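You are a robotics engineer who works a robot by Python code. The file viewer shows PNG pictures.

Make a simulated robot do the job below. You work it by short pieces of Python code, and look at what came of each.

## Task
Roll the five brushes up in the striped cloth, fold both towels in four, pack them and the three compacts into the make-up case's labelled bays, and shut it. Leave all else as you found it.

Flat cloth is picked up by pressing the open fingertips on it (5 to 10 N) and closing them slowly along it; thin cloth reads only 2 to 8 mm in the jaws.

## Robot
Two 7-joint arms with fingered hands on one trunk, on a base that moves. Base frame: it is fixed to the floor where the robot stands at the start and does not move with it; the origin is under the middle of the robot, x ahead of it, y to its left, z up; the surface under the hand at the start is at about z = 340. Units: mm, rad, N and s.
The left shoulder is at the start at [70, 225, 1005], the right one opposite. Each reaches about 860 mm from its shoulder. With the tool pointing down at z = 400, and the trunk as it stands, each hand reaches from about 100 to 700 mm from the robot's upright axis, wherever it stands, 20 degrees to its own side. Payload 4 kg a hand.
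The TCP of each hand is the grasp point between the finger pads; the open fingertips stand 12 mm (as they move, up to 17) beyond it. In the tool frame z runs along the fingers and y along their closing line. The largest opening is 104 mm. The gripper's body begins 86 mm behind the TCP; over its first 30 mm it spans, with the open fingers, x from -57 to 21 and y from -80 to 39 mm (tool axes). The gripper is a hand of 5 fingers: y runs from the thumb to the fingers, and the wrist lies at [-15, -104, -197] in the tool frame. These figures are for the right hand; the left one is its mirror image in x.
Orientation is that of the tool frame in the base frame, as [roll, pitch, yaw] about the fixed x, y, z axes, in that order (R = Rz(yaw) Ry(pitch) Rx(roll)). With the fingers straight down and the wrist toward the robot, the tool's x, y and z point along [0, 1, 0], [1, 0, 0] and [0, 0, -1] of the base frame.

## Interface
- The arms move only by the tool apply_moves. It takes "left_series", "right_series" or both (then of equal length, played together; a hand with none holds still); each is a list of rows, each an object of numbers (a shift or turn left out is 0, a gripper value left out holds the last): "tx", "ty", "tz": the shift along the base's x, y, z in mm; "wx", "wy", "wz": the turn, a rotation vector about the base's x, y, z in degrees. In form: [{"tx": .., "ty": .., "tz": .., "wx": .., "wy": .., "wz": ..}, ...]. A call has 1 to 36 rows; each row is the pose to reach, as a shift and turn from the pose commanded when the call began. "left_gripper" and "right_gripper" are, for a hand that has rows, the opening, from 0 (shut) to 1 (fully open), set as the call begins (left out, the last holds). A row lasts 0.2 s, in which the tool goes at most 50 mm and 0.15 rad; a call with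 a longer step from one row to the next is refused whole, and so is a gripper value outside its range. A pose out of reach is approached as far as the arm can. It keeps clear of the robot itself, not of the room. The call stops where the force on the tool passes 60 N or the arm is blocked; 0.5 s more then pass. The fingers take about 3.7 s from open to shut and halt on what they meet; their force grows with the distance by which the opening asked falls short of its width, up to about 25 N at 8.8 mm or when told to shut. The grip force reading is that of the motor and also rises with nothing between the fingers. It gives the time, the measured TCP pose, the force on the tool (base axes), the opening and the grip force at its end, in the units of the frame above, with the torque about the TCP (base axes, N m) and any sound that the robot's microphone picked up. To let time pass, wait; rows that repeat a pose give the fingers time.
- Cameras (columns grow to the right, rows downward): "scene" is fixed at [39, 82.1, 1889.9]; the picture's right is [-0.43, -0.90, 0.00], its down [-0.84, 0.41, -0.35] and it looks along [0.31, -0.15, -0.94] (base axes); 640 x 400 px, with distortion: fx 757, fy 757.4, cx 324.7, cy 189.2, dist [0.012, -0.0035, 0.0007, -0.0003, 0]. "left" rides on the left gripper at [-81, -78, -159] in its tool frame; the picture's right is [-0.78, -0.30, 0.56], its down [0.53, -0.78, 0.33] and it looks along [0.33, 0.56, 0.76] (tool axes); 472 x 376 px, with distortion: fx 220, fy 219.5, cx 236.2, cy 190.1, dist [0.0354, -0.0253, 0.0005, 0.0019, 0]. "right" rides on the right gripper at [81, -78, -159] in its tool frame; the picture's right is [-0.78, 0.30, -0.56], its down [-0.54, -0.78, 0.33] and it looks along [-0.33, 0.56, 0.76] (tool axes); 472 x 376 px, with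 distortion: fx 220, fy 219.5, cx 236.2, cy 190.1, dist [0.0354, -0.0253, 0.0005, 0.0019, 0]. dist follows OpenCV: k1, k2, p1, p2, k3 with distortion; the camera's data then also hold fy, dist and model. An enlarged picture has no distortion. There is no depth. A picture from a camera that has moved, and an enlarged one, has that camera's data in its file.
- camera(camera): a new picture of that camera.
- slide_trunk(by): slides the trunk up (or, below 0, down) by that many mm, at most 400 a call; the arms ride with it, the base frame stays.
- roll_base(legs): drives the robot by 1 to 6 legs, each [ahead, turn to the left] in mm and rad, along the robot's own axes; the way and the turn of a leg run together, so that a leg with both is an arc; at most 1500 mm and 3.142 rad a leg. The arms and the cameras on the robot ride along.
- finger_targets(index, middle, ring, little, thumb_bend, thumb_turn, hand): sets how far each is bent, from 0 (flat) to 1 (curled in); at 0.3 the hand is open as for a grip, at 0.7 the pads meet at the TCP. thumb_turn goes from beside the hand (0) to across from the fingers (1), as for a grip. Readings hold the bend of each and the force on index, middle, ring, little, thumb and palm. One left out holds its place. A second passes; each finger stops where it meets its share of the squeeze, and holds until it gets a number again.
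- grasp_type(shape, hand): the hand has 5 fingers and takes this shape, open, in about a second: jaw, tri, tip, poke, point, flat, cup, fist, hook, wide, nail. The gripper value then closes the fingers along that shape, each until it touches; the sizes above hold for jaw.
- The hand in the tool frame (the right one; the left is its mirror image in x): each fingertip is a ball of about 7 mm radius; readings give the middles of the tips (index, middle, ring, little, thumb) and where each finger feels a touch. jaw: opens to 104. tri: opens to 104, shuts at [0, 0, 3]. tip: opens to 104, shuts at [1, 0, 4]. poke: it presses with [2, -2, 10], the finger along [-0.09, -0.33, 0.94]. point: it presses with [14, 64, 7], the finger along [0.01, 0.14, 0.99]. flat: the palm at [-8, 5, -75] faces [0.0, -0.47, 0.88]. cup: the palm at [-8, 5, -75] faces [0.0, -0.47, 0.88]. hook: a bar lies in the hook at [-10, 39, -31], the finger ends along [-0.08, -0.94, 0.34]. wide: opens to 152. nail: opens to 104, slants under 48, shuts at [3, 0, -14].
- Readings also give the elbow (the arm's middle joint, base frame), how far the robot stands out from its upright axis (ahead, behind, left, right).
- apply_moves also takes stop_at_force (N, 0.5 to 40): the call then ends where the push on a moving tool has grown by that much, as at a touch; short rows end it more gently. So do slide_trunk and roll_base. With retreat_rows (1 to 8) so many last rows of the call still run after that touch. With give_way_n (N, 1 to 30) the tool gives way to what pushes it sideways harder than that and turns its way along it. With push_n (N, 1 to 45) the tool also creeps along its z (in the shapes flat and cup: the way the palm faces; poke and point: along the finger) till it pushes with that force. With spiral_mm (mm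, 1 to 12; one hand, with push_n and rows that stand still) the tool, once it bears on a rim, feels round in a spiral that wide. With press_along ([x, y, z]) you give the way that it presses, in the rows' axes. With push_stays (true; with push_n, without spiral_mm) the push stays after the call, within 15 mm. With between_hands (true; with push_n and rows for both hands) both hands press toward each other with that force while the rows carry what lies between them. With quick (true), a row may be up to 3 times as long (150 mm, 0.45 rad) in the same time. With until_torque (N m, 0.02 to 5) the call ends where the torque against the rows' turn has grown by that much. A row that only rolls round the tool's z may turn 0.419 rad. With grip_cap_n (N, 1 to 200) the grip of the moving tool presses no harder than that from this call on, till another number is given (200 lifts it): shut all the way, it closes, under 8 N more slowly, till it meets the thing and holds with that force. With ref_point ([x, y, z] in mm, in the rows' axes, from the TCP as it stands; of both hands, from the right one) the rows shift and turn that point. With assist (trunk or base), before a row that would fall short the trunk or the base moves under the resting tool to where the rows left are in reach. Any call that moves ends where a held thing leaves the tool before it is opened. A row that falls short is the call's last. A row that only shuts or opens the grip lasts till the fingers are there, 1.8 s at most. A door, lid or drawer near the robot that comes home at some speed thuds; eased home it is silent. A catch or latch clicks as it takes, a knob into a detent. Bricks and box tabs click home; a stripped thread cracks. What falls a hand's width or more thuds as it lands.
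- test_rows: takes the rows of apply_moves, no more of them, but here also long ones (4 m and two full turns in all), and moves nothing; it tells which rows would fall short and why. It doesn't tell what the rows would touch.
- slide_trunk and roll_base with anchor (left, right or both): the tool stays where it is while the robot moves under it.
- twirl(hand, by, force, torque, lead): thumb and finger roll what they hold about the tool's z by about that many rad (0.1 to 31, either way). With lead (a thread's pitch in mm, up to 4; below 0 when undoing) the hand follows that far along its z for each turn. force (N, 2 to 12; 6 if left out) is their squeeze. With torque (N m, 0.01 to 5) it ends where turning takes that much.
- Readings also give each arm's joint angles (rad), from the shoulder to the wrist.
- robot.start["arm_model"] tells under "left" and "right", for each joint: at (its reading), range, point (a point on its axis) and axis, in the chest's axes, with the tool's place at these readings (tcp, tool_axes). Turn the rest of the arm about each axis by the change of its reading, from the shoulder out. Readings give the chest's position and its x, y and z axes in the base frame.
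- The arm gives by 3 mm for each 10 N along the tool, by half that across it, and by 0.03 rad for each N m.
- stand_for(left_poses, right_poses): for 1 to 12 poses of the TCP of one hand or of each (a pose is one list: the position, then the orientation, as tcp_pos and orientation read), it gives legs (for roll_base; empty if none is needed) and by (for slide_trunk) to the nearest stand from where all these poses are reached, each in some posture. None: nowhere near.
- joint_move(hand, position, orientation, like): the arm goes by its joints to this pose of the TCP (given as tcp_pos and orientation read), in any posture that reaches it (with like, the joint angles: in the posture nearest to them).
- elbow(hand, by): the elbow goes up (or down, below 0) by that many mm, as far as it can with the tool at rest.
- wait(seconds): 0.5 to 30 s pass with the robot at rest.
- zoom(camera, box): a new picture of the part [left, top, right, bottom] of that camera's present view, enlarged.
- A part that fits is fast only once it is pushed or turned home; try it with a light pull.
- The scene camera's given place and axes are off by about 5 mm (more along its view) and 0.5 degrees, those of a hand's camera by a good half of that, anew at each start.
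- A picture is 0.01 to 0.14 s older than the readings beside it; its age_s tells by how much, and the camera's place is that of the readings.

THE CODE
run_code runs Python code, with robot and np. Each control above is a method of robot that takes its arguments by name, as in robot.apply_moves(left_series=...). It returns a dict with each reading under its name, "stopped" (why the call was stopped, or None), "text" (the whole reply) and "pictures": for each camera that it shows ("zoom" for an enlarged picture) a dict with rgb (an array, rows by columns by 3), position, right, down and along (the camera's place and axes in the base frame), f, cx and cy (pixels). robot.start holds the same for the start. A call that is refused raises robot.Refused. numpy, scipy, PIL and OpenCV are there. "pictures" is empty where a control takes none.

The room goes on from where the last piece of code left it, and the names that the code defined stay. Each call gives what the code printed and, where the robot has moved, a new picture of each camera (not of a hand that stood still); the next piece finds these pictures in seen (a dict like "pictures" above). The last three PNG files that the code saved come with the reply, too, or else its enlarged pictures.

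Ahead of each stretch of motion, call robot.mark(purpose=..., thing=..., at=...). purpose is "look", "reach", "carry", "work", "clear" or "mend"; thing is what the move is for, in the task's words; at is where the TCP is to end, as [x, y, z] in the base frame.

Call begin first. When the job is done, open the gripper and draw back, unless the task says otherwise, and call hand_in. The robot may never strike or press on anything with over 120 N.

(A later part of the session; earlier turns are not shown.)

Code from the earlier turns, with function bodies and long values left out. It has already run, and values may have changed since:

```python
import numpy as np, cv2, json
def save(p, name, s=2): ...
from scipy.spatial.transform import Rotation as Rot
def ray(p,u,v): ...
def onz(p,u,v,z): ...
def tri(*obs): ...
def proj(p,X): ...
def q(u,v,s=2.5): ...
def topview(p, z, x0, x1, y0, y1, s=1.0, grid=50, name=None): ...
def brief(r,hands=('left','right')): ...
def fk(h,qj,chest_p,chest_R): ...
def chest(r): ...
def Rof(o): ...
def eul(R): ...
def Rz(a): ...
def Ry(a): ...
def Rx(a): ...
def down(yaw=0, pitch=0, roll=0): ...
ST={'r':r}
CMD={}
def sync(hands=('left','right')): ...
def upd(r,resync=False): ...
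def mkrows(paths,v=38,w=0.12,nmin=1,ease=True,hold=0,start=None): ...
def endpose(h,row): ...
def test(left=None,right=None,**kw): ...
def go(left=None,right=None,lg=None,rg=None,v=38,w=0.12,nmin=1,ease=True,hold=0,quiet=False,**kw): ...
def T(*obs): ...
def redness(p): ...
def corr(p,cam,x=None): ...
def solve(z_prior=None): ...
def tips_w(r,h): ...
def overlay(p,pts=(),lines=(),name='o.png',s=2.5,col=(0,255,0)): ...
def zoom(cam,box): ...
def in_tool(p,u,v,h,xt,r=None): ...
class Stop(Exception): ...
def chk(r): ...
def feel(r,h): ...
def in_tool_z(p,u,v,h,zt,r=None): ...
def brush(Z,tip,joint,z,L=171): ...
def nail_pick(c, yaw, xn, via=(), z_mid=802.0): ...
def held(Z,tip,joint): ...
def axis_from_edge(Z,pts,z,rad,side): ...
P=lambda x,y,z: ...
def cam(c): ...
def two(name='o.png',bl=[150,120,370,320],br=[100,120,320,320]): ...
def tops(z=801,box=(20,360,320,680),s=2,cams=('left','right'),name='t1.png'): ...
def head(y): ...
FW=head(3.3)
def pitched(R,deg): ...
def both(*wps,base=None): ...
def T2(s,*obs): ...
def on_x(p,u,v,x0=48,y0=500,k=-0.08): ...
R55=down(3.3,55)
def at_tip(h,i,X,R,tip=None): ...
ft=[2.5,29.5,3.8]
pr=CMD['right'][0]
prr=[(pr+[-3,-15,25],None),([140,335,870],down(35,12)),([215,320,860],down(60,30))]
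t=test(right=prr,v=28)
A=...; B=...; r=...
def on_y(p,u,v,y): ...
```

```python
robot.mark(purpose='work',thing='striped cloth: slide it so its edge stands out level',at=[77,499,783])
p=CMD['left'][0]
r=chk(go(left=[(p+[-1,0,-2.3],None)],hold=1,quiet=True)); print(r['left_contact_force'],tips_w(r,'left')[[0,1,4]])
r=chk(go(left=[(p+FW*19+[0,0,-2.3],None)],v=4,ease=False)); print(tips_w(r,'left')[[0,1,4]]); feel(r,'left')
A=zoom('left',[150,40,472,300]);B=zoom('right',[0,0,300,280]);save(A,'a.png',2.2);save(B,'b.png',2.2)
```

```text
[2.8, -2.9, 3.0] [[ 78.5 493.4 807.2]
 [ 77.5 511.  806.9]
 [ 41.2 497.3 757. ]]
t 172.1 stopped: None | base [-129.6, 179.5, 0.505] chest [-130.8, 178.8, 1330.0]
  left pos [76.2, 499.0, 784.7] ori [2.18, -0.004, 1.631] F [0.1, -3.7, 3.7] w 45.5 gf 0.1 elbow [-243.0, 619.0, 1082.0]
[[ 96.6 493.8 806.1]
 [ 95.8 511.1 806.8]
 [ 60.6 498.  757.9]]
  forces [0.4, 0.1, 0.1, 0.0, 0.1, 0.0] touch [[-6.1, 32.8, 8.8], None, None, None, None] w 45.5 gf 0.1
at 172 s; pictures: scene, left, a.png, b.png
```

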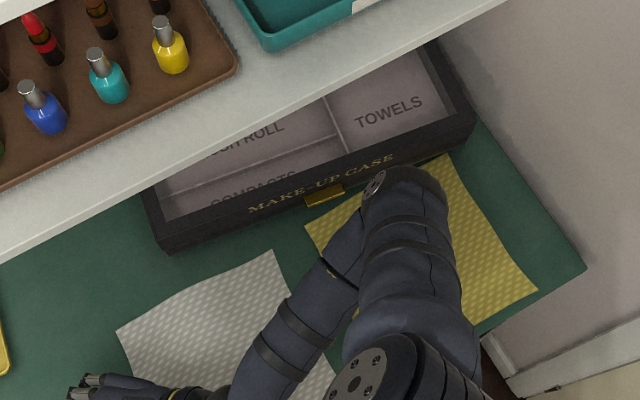

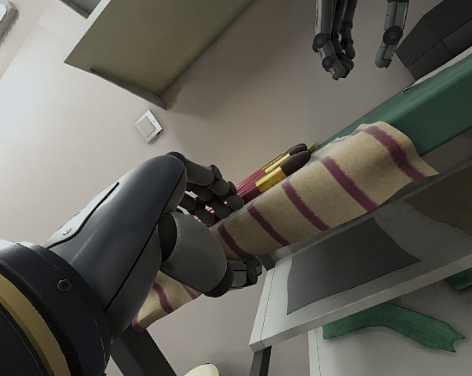

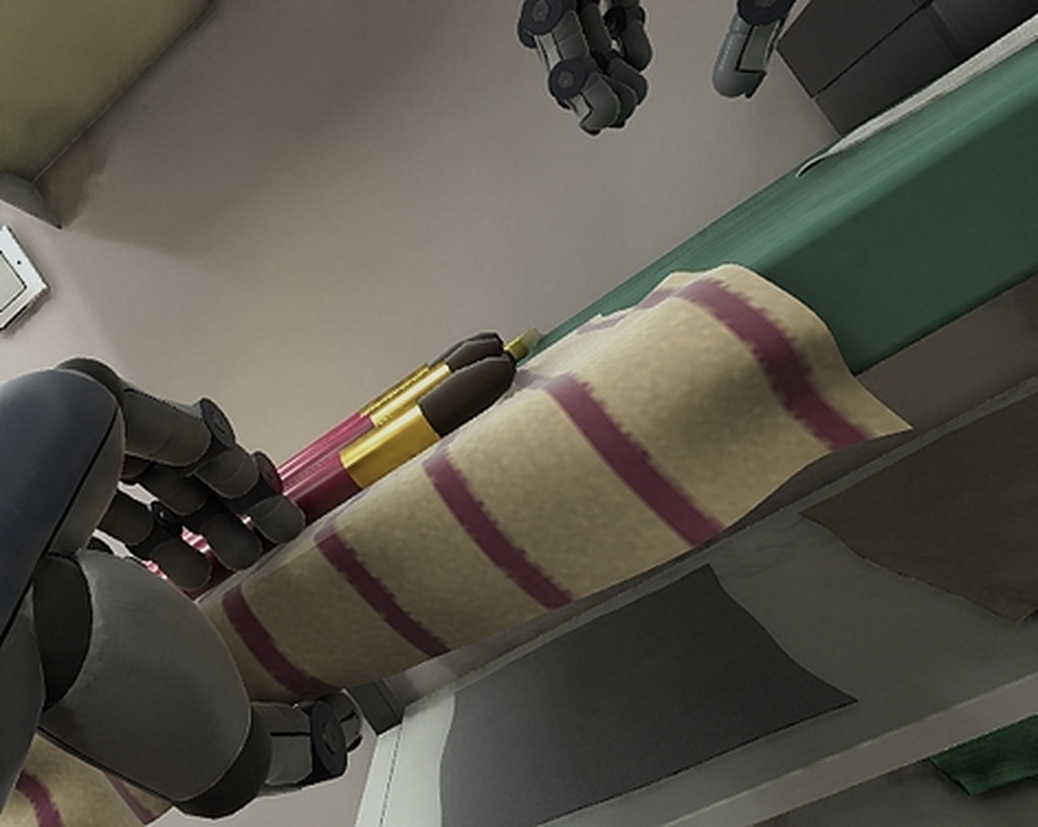

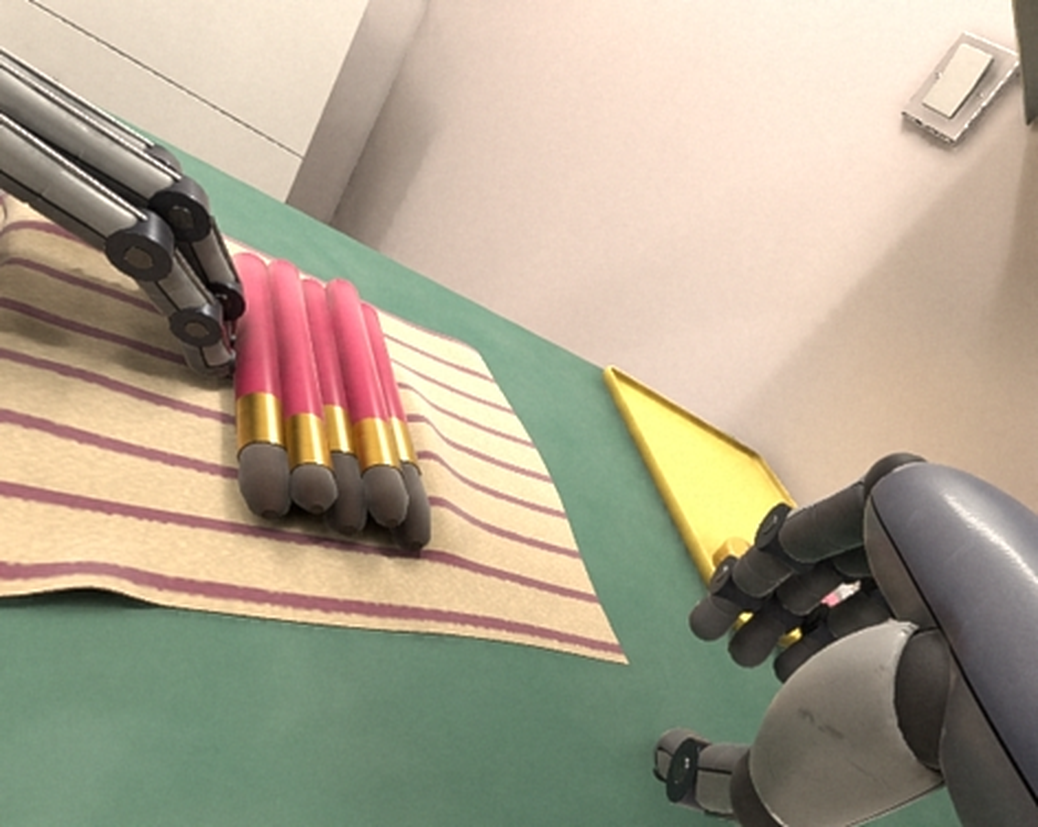

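```python
robot.mark(purpose='work',thing="striped cloth: lift its hanging edge on the thumb",at=[60,499,830])
sync(['left'])
th=[0,-42.5,3]
r=chk(go(left=[at_tip('left',4,[61,498,756],R55,th)],lg=0.67,nmin=6,ease=False,quiet=True)); print(r['left_tcp_pos'],r['left_width'],tips_w(r,'left')[[0,1,4]]); sync(['left'])
th=np.array(r['left_fingertips'][4])
r=chk(go(left=[at_tip('left',4,[63,498,762.3],R55,th)],v=3,quiet=True)); print(r['left_contact_force'],tips_w(r,'left')[[0,1,4]]); feel(r,'left')
A=zoom('left',[170,170,330,320]);save(A,'a.png',2.2)
```

```text
[83.3, 499.5, 790.8] 69.5 [[111.3 495.1 822.6]
 [109.5 512.1 822.6]
 [ 61.2 498.4 753.8]]
[-0.1, -2.5, -11.2] [[112.2 495.3 829.1]
 [110.4 512.4 828.9]
 [ 58.3 497.6 755.9]]
  forces [0.0, 0.0, 0.0, 0.0, 0.2, 0.0] touch None w 73.7 gf 0.1
at 175 s; pictures: scene, left, a.png
```

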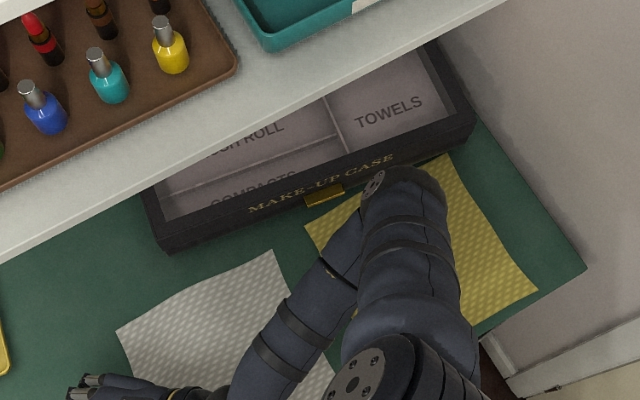

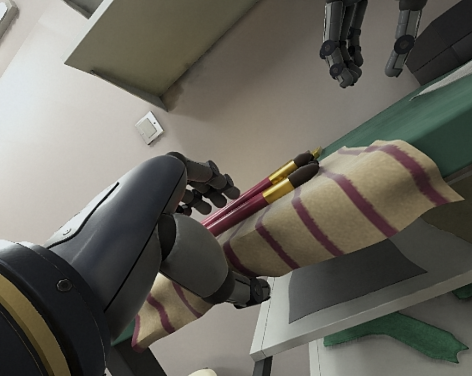

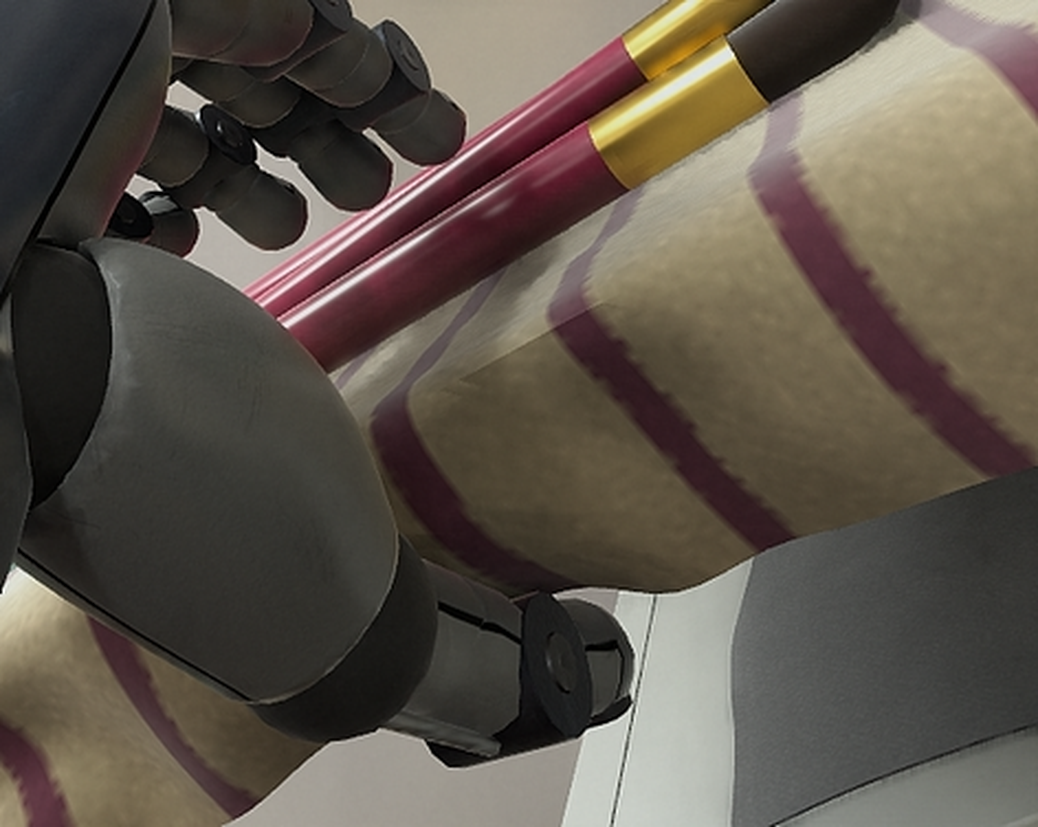

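```python
R70=down(3.3,70)
pl=[at_tip('left',4,[61,498,753],down(3.3,58),th),at_tip('left',4,[62,498,743],R70,th)]
t=test(left=pl,v=8,w=0.07)
if 'short' not in t['text']:
    r=chk(go(left=pl,v=8,w=0.07)); print(tips_w(r,'left')[[0,1,4]],r['left_joint angles']); feel(r,'left')
    A=zoom('left',[170,150,350,330]);save(A,'a.png',2.2)
```

```text
6 rows: every row is in reach
left fingertips at the last pose, as now bent (base frame): [[92.0, 494.0, 823.0], [91.0, 511.0, 823.0], [87.0, 528.0, 824.0], [74.0, 542.0, 830.0], [59.0, 498.0, 738.0]]
t 176.7 stopped: None | base [-129.6, 179.5, 0.505] chest [-130.2, 179.2, 1330.0]
  left pos [74.0, 498.1, 784.8] ori [1.922, 0.005, 1.622] F [4.2, -1.5, 0.2] w 72.4 gf 0.2 elbow [-222.0, 575.0, 1047.0]
[[ 92.8 493.3 822.8]
 [ 91.1 510.4 822.4]
 [ 62.7 498.1 743.8]] [0.147, 0.586, -1.627, 0.981, -2.002, -1.602, 2.836]
  forces [0.0, 0.0, 0.0, 0.0, 0.0, 0.0] touch None w 72.4 gf 0.2
at 177 s; pictures: scene, left, a.png
```

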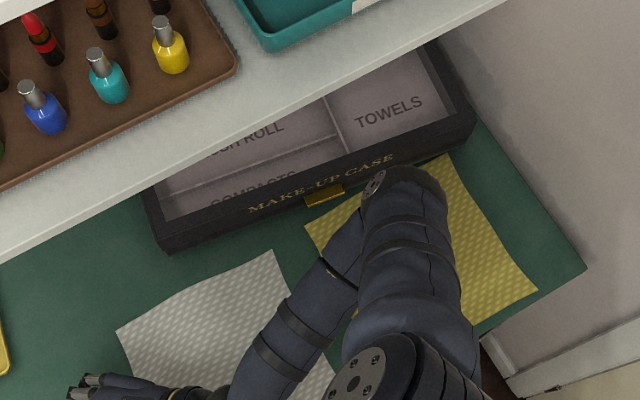

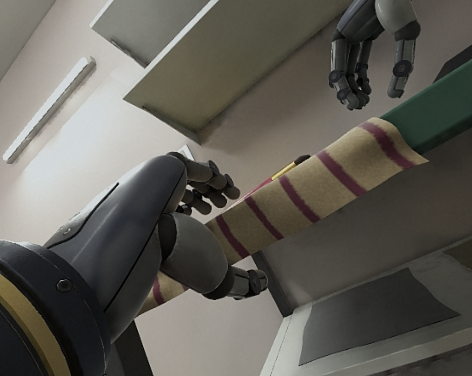

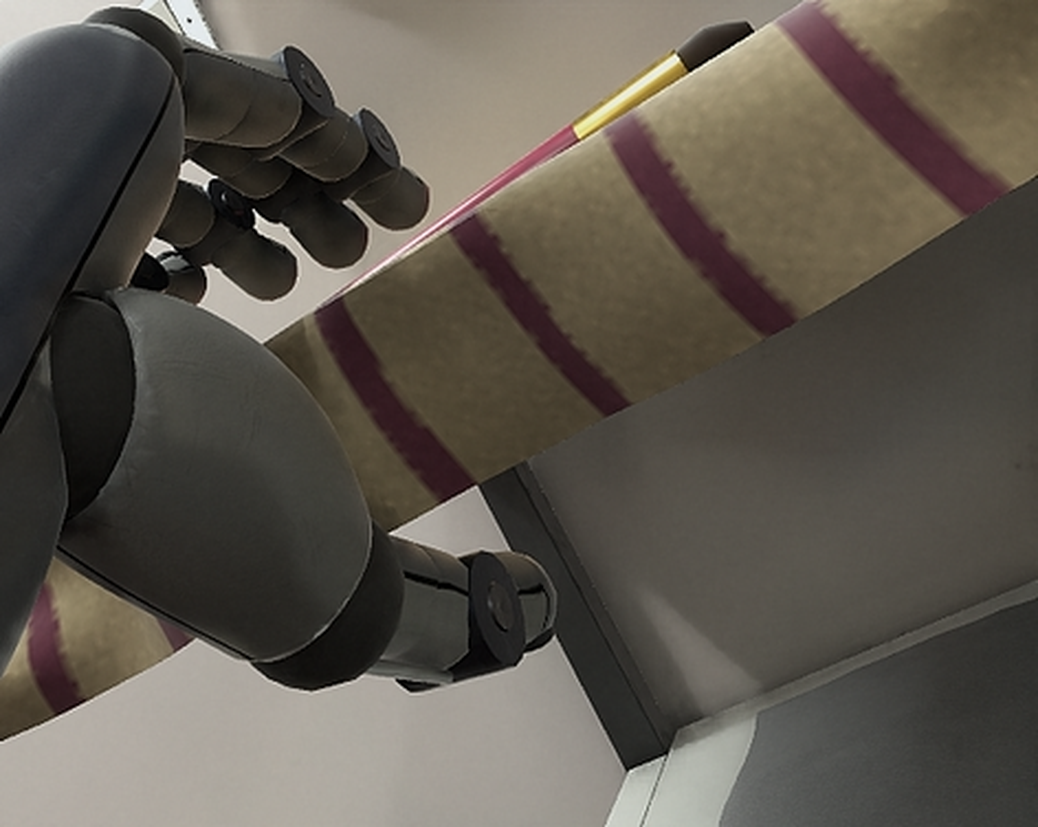

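```python
for n,e,t_,y in [(5,(456,494),(330,308),488),(6,(618,410),(466,222),458),(7,(778,328),(622,120),428)]:
    print(n,'edge',on_y(A,*q(*e,2.2),y),on_x(A,*q(*e,2.2),44),'top',on_y(A,*q(*t_,2.2),y+2),on_x(A,*q(*t_,2.2),44))
Lp=cam('left');print(Lp['position'])
A2=zoom('left',[330,60,472,190]);save(A2,'b.png',2.2)
```

```text
5 edge [ 50.1 488.  763.3] [ 45.2 485.3 763.4] top [ 44.7 490.  799.2] [ 44.8 490.1 799.2]
6 edge [ 53.2 458.  762.8] [ 47.5 456.  762.9] top [ 41.4 460.  797.8] [ 47.  462.2 799. ]
7 edge [ 36.  428.  762.8] [ 49.6 430.3 762.4] top [ 32.2 430.  795.5] [ 49.3 433.3 799.2]
[-100.   404.5  766.6]
at 177 s; pictures: b.png
```

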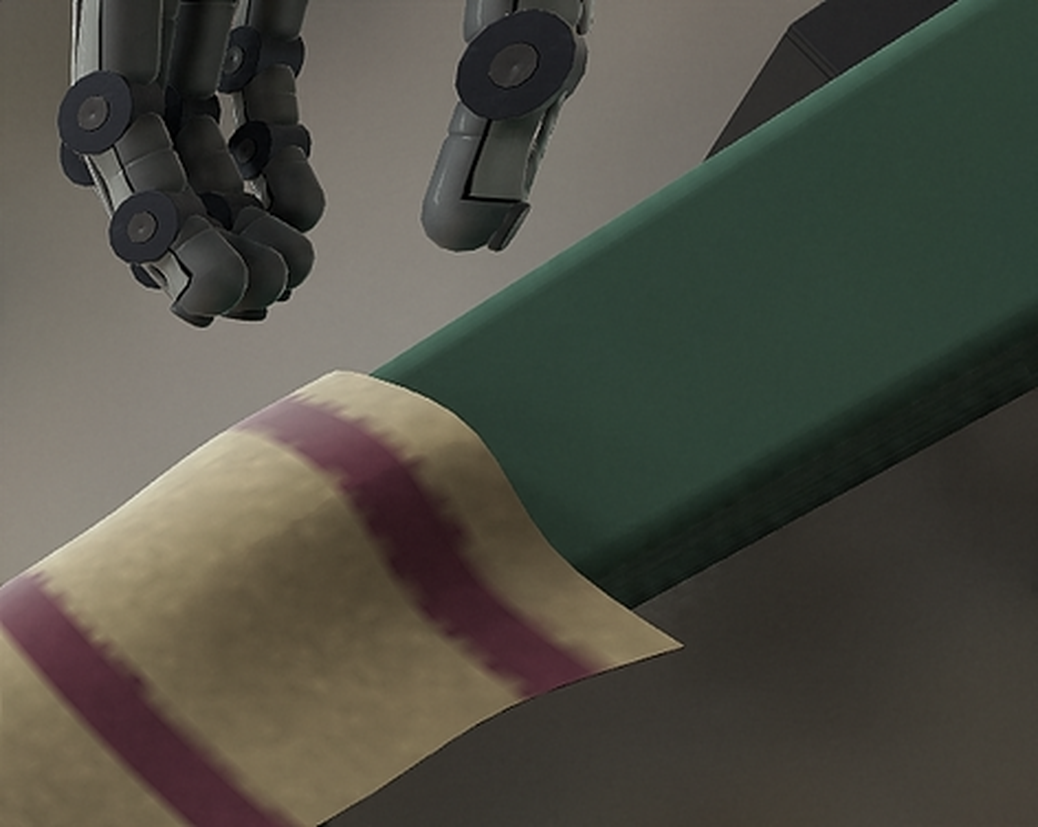

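```python
ip=in_tool(A,*q(497,606,2.2),'left',-9.5);P_,R_=np.array(r['left_tcp_pos']),Rof(r['left_orientation']);print(ip,P_+R_@ip)
print('underside',on_x(A2,*q(700,488,2.2)),on_x(A2,*q(1030,300,2.2)),'top',on_x(A2,*q(700,160,2.2)))
```

```text
[ -9.5 -46.9 -16.1] [ 43.3 486.8 746.4]
underside [ 59.7 353.5 773.4] [ 61.8 327.6 773.4] top [ 61.  337.2 798.5]
at 177 s; pictures: none, as the robot has not moved
```

```python
th=np.array(r['left_fingertips'][4]);sync(['left'])
P=lambda x,z,R=R70:at_tip('left',4,[x,498,z],R,th)
r=chk(go(left=[P(62.7,753.5),P(55,759),P(47,761.5),P(40.5,764),P(38,774)],v=4)); print(tips_w(r,'left')[[0,1,4]])
A=zoom('left',[170,150,350,330]);save(A,'a.png',2.2)
```

```text
t 179.5 stopped: None | base [-129.6, 179.5, 0.505] chest [-130.5, 179.2, 1330.0]
  left pos [49.7, 498.2, 815.0] ori [1.922, -0.003, 1.633] F [4.5, -4.8, -1.7] w 72.6 gf 0.0 elbow [-247.0, 600.0, 1069.0]
[[ 68.5 493.3 852.9]
 [ 66.7 510.4 852.7]
 [ 38.4 498.4 774. ]]
at 180 s; pictures: scene, left, a.png
```

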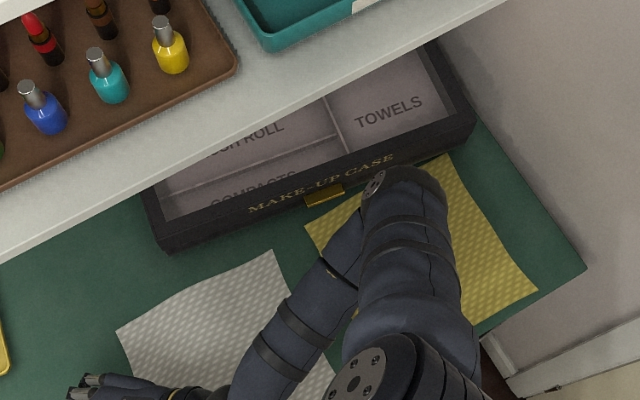

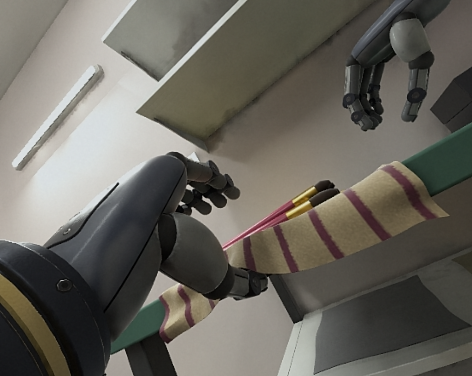

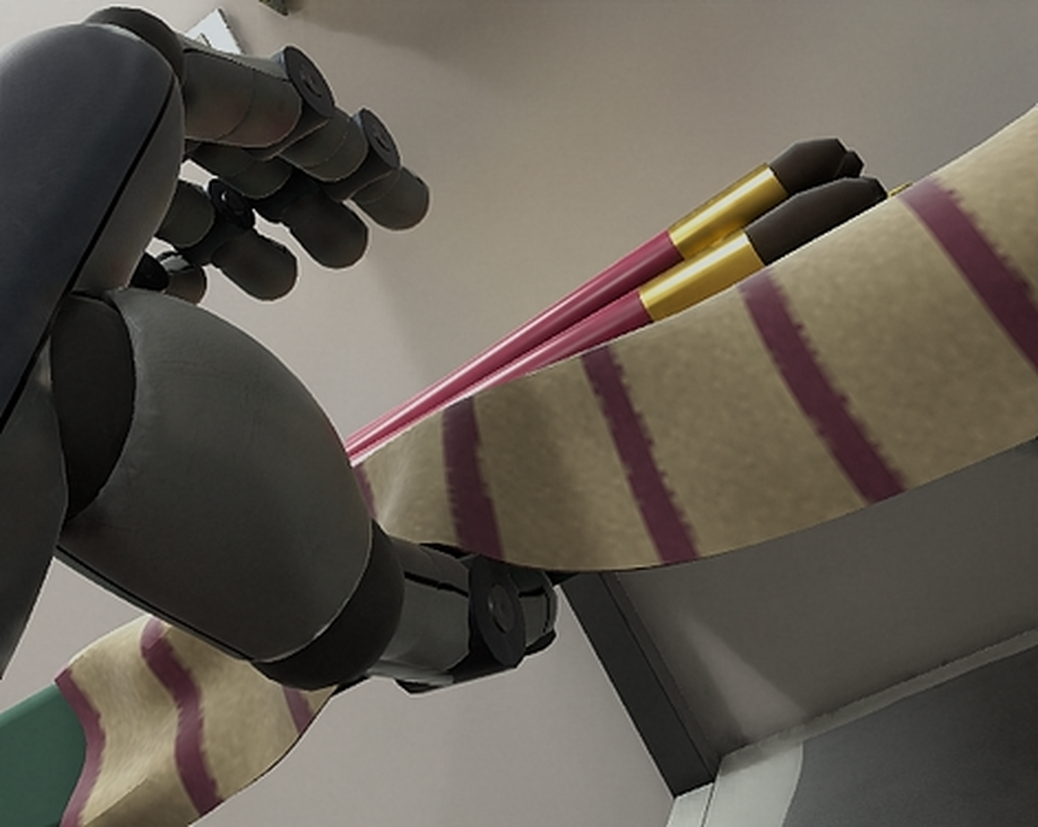

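```python
r=chk(go(left=[P(28,795,down(3.3,66))],v=6,quiet=True))
A=zoom('left',[170,150,350,330]);save(A,'a.png',2.2)
r=go(left=[at_tip('left',4,[27,498,799],down(3.3,55),[0,-9,3])],lg=0,nmin=12,ease=False,hold=2); print(tips_w(r,'left')[[0,1,4]]); feel(r,'left')
A=zoom('left',[170,130,370,330]);save(A,'b.png',2.2)
```

```text
t 184.6 stopped: None | base [-129.6, 179.5, 0.505] chest [-130.5, 179.2, 1330.0]
  left pos [29.2, 499.1, 808.2] ori [2.182, -0.001, 1.63] F [3.5, -4.6, 1.4] w 0.0 gf 14.4 elbow [-273.0, 633.0, 1105.0]
[[ 34.1 492.9 807.8]
 [ 31.7 510.1 806. ]
 [ 27.6 498.5 798.2]]
  forces [0.0, 0.1, 0.0, 0.0, 0.0, 0.0] touch None w 0.0 gf 14.4
at 185 s; pictures: scene, left, a.png, b.png
```

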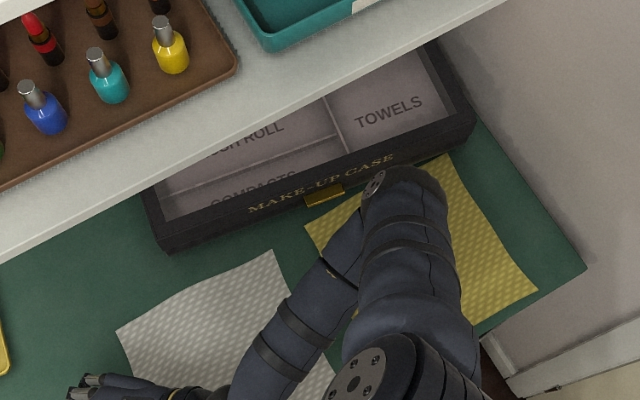

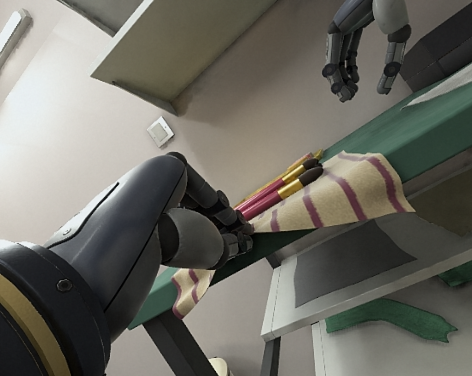

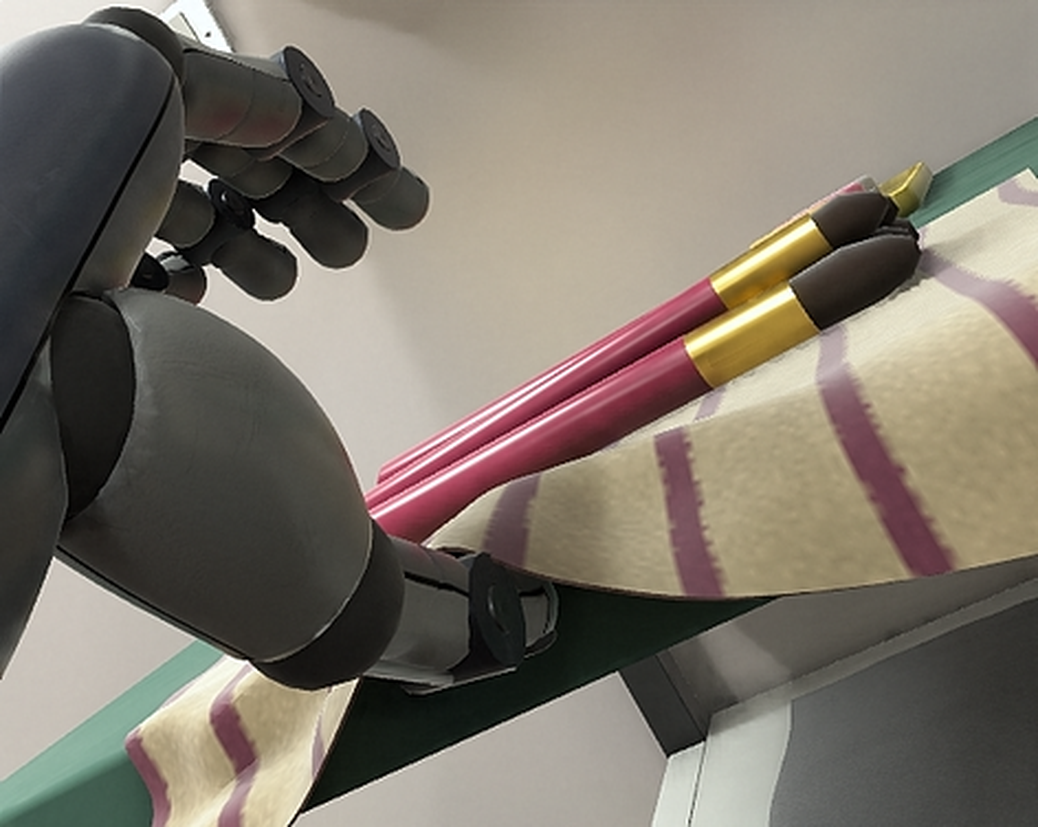

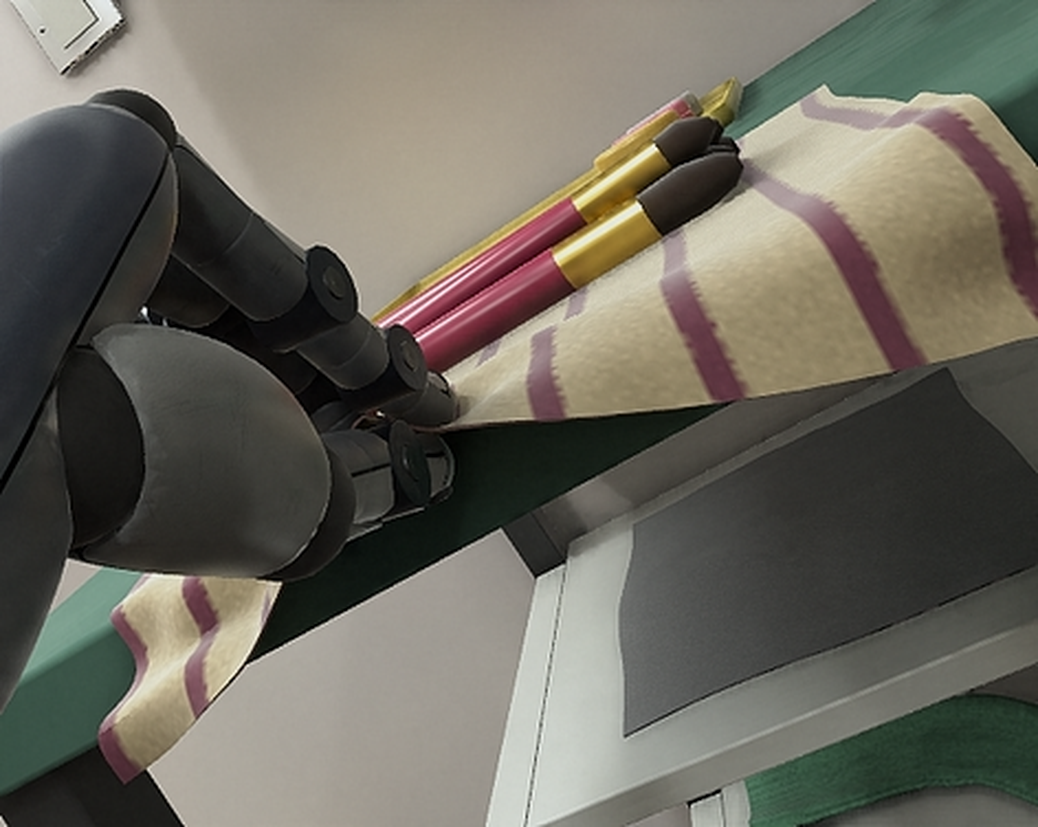

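```python
robot.mark(purpose='work',thing='striped cloth: lay the near edge over the brushes',at=[168,503,838])
sync(['left'])
PP=[0,-1,4]
def pin(x,z,pt,y=None,yaw=3.3): return at_tip('left',0,[x,(498.5+(x-30)*0.058) if y is None else y,z],down(yaw,pt),PP)
pl=[pin(40,830,45),pin(66,859,25),pin(100,870,3)]
t=test(left=pl+[pin(140,860,-18),pin(166,835,-35)],v=14,w=0.11)
if 'short' not in t['text']:
    r=go(left=pl,v=14,w=0.11); feel(r,'left')
    A=zoom('left',[150,20,472,330]);B=zoom('right',[0,0,260,240]);save(A,'a.png',2.2);save(B,'b.png',2.2)
```

```text
17 rows: every row is in reach
left fingertips at the last pose, as now bent (base frame): [[169.0, 503.0, 833.0], [166.0, 516.0, 834.0], [168.0, 533.0, 837.0], [175.0, 550.0, 847.0], [160.0, 508.0, 839.0]]
t 187.6 stopped: None | base [-129.6, 179.5, 0.505] chest [-130.6, 179.3, 1329.2]
  left pos [100.9, 502.5, 874.1] ori [3.087, -0.002, 1.625] F [1.3, -1.9, 0.0] w 0.0 gf 14.2 elbow [-216.0, 709.0, 1194.0]
  forces [0.1, 0.0, 0.1, 0.0, 0.2, 0.0] touch None w 0.0 gf 14.2
at 188 s; pictures: scene, left, a.png, b.png
```

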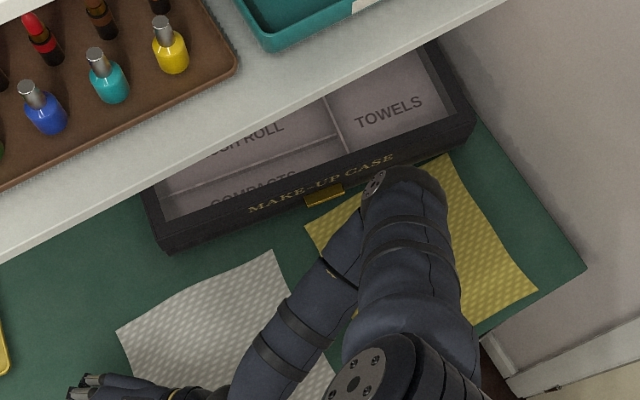

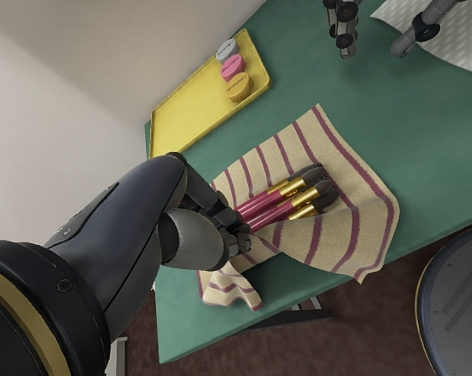

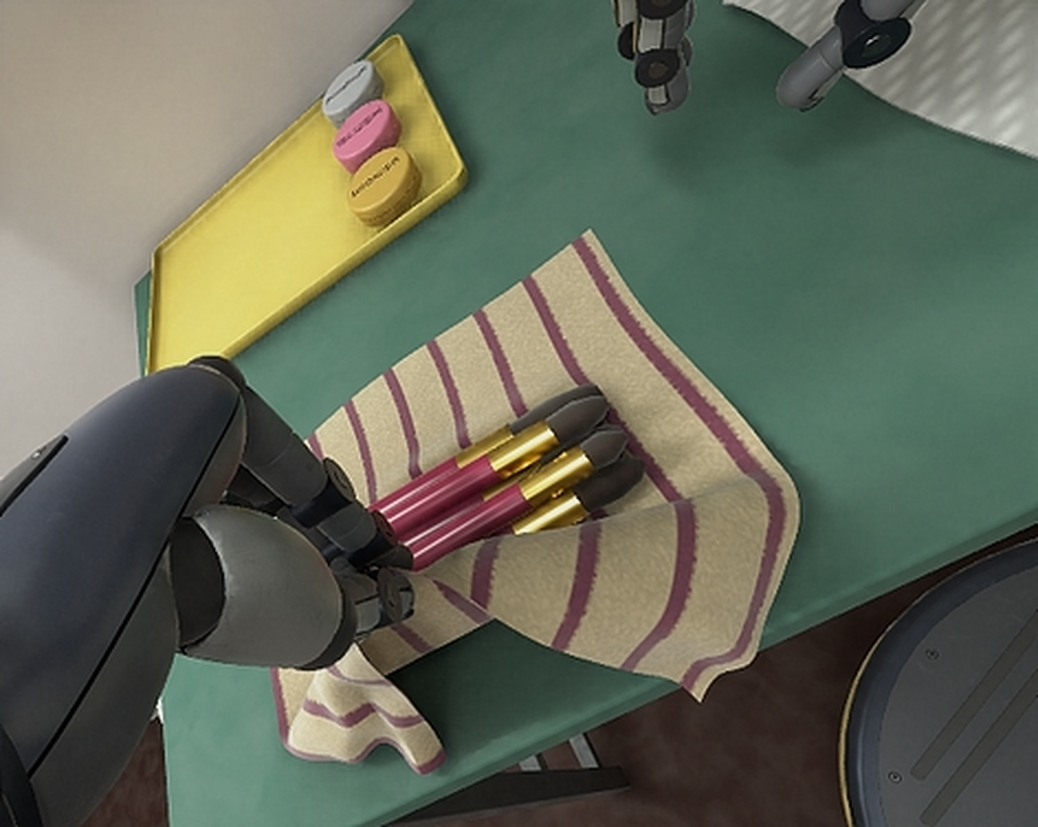

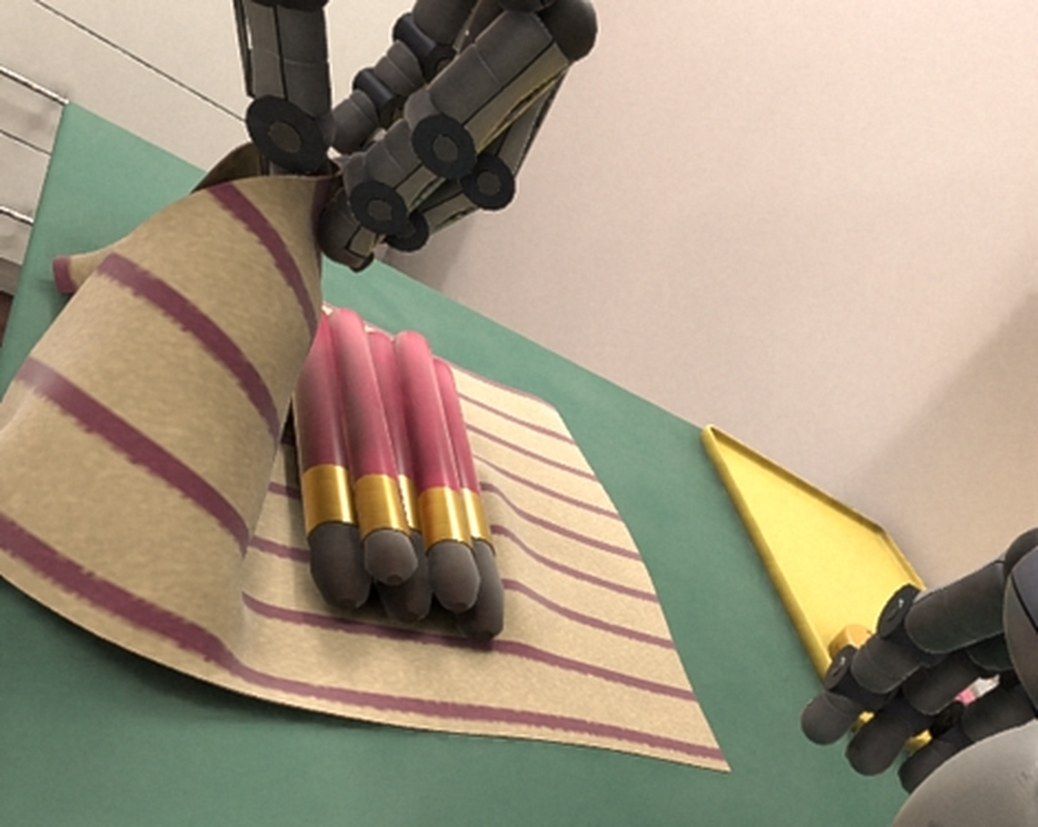

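```python
def pose6(p,R): return [float(a) for a in p]+[float(a) for a in eul(R)]
def pz(yaw,pt): return pitched(down(yaw),pt)
rp=[pose6([78,418,785],down(15,70)),pose6([32,413,808],down(15,55)),pose6([100,415,874],down(18,0)),pose6([170,420,838],pz(18,-33))]
lp=[pose6([66,572,785],down(-8,70)),pose6([23,572,808],down(-8,55)),pose6([92,575,874],down(-12,0)),pose6([160,578,838],pz(-12,-33))]
print(robot.stand_for(left_poses=lp,right_poses=rp)['text'])
print(robot.stand_for(right_poses=rp)['text'])
print(robot.stand_for(right_poses=[pose6([78,418,785],down(15,55)),pose6([32,413,808],down(15,45))]+rp[2:])['text'])
```

```text
legs: [[0.0, -1.571], [-75.0, 0.0], [0.0, 1.571]]
by: -200.0
legs: [[0.0, -1.571], [-75.0, 0.0], [0.0, 1.571]]
by: -200.0
legs: [[0.0, -1.571], [-75.0, 0.0], [0.0, 1.571]]
by: -100.0
at 188 s; pictures: scene
```

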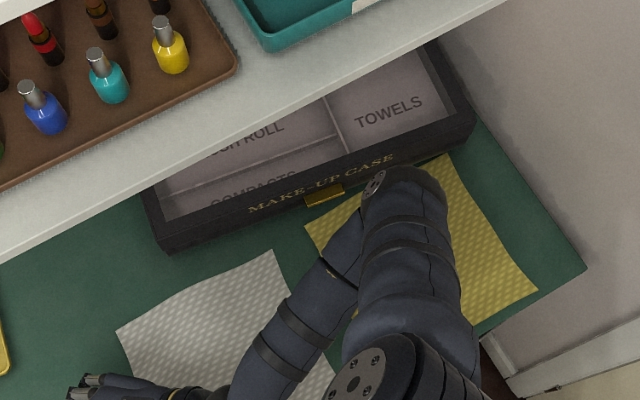

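```python
def hyp(paths,bx,by,bh,cz):
    r=ST['r'];x,y,h=r['robot x, y, heading'];Rr=Rz(np.degrees(h-bh));dz=r['chest position'][2]-cz
    return [(Rr@(np.array(p,float)-[bx,by,0])+[x,y,dz],Rr@R) for p,R in paths]
def test_long(left=None,right=None):
    paths={h:p for h,p in (('left',left),('right',right)) if p}
    rows={}
    for h,pp in paths.items():
        p0,R0=CMD[h];L=[]
        for p,R in pp:
            d=np.array(p)-p0;w=Rot.from_matrix(R@R0.T).as_rotvec(degrees=True)
            L.append(dict(tx=float(d[0]),ty=float(d[1]),tz=float(d[2]),wx=float(w[0]),wy=float(w[1]),wz=float(w[2])))
        rows[h+'_series']=L
    t=robot.test_rows(**rows)['text']; return ' | '.join(l for l in t.split('\n') if 'fingertips' not in l)
RP=[([60,380,880],down(25,30)),([20,405,790],down(15,68)),([78,418,785],down(15,68)),([32,413,808],down(15,55)),([100,415,874],down(18,0)),([170,420,838],pz(18,-33))]
LP=[([40,570,880],down(-5,20)),([10,575,790],down(-8,68)),([66,572,785],down(-8,68)),([23,572,808],down(-8,55)),([92,575,874],down(-12,0)),([160,578,838],pz(-12,-33))]
for st in [(-261,107,0.55,1200),(-261,107,0.62,1170),(-300,85,0.62,1170),(-290,200,0.45,1200),(-330,280,0.3,1200),(-330,280,0.3,1250),(-320,400,0.15,1230)]:
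    print(st,test_long(left=hyp(LP,*st),right=hyp(RP,*st)))
```

```text
(-261, 107, 0.55, 1200) right hand would fall short: row 2, 3, 4, 5 (row 2: the arm would meet the robot's body; short by 24.0 mm and 0.175 rad; another posture of the arm reaches the last pose; with assist the robot looks for a place from which the rows are in reach)
(-261, 107, 0.62, 1170) right hand would fall short: row 2, 3, 4 (row 2: the arm would meet the robot's body; short by 11.0 mm and 0.07 rad; another posture of the arm reaches the last pose; with assist the robot looks for a place from which the rows are in reach)
(-300, 85, 0.62, 1170) left hand would fall short: row 6 (row 6: the arm is stretched; short by 4.0 mm and 0.017 rad; the last pose is in reach with the trunk moved by -50.0 mm; with assist the robot looks for a place from which the rows are in reach) | right hand would fall short: row 2 (row 2: the arm would meet the robot's body; short by 8.0 mm and 0.052 rad; another posture of the arm reaches the last pose; with assist the robot looks for a place from which the rows are in reach)
(-290, 200, 0.45, 1200) every row is in reach
(-330, 280, 0.3, 1200) every row is in reach
(-330, 280, 0.3, 1250) every row is in reach
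(-320, 400, 0.15, 1230) every row is in reach
at 188 s; pictures: scene
```

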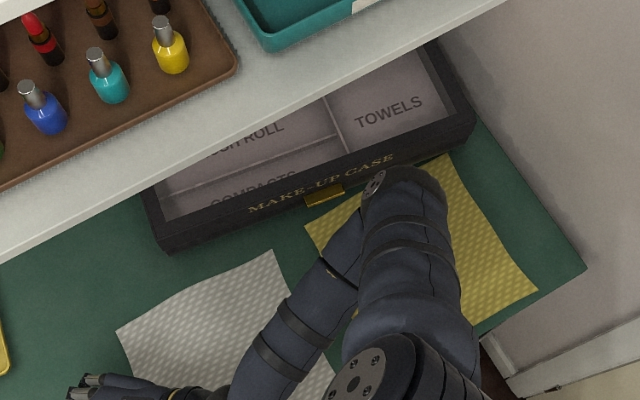

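```python
robot.mark(purpose='mend',thing='striped cloth: lay the edge back so both hands can take it',at=[28,498,800])
r=chk(go(left=[pin(66,859,25),pin(38,830,45),pin(26,806,55),pin(28,792,60)],v=16,w=0.11,quiet=True))
A=zoom('left',[120,90,472,376]);save(A,'a.png',2)
r=go(left=[(CMD['left'][0]+[-3,0,0],None)],lg=0.25,nmin=4,ease=False,quiet=True)
r=chk(go(left=[(CMD['left'][0]+[-28,0,-3],None),(CMD['left'][0]+[-45,15,45],down(0,50)),([-5,540,890],down(0,40))],lg=0.68,v=25))
A=zoom('left',[120,60,472,346]);save(A,'b.png',2)
```

```text
t 194.7 stopped: None | base [-129.6, 179.5, 0.505] chest [-130.5, 179.2, 1328.8]
  left pos [-5.0, 539.2, 890.1] ori [2.442, 0.003, 1.568] F [0.3, -4.2, -0.9] w 69.3 gf 0.1 elbow [-318.0, 693.0, 1231.0]
at 195 s; pictures: scene, left, a.png, b.png
```

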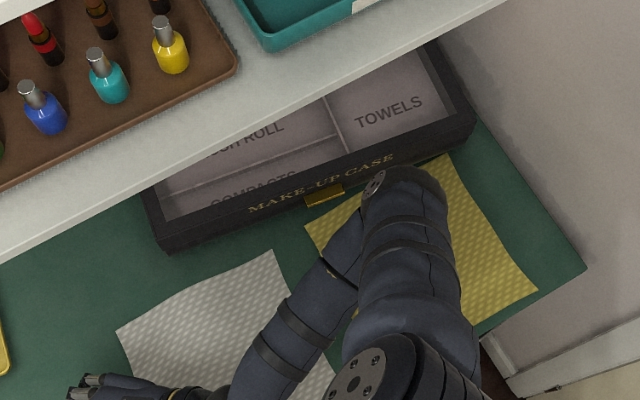

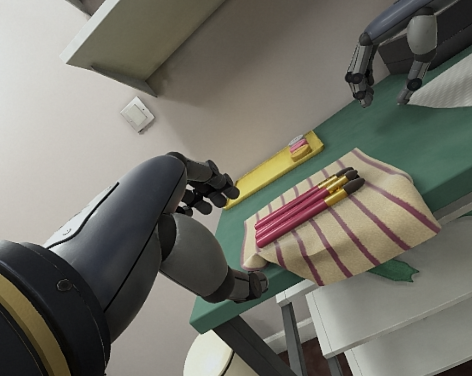

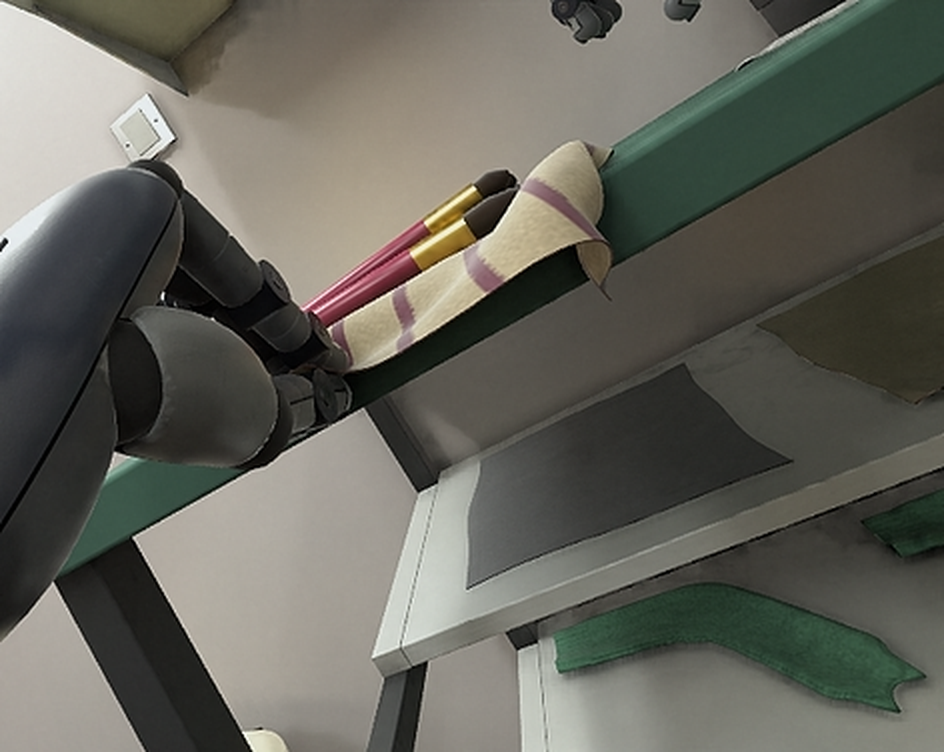

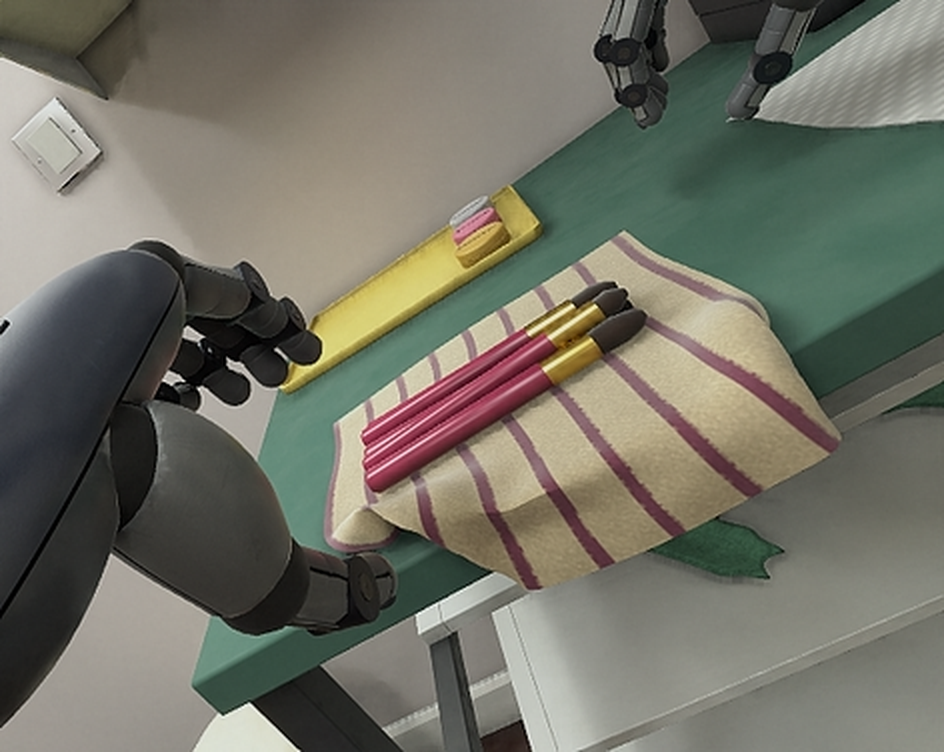

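```python
pl=cam('left'); pr=cam('right'); ps=cam('scene')
save(pl,'l.png',2.5); save(pr,'r.png',2.5); save(ps,'s.png',2)
brief(ST['r'],('left','right'))
```

```text
t 194.7 stopped: None | base [-129.6, 179.5, 0.505] chest [-130.5, 179.2, 1328.8]
  left pos [-5.0, 539.2, 890.1] ori [2.442, 0.003, 1.568] F [0.3, -4.2, -0.9] w 69.3 gf 0.1 elbow [-318.0, 693.0, 1231.0]
  right pos [215.5, 320.4, 859.7] ori [2.62, -0.003, 2.616] F [-1.6, -1.3, 2.7] w 28.4 gf 0.0 elbow [242.0, -115.0, 1103.0]
at 195 s; pictures: l.png, r.png, s.png
```

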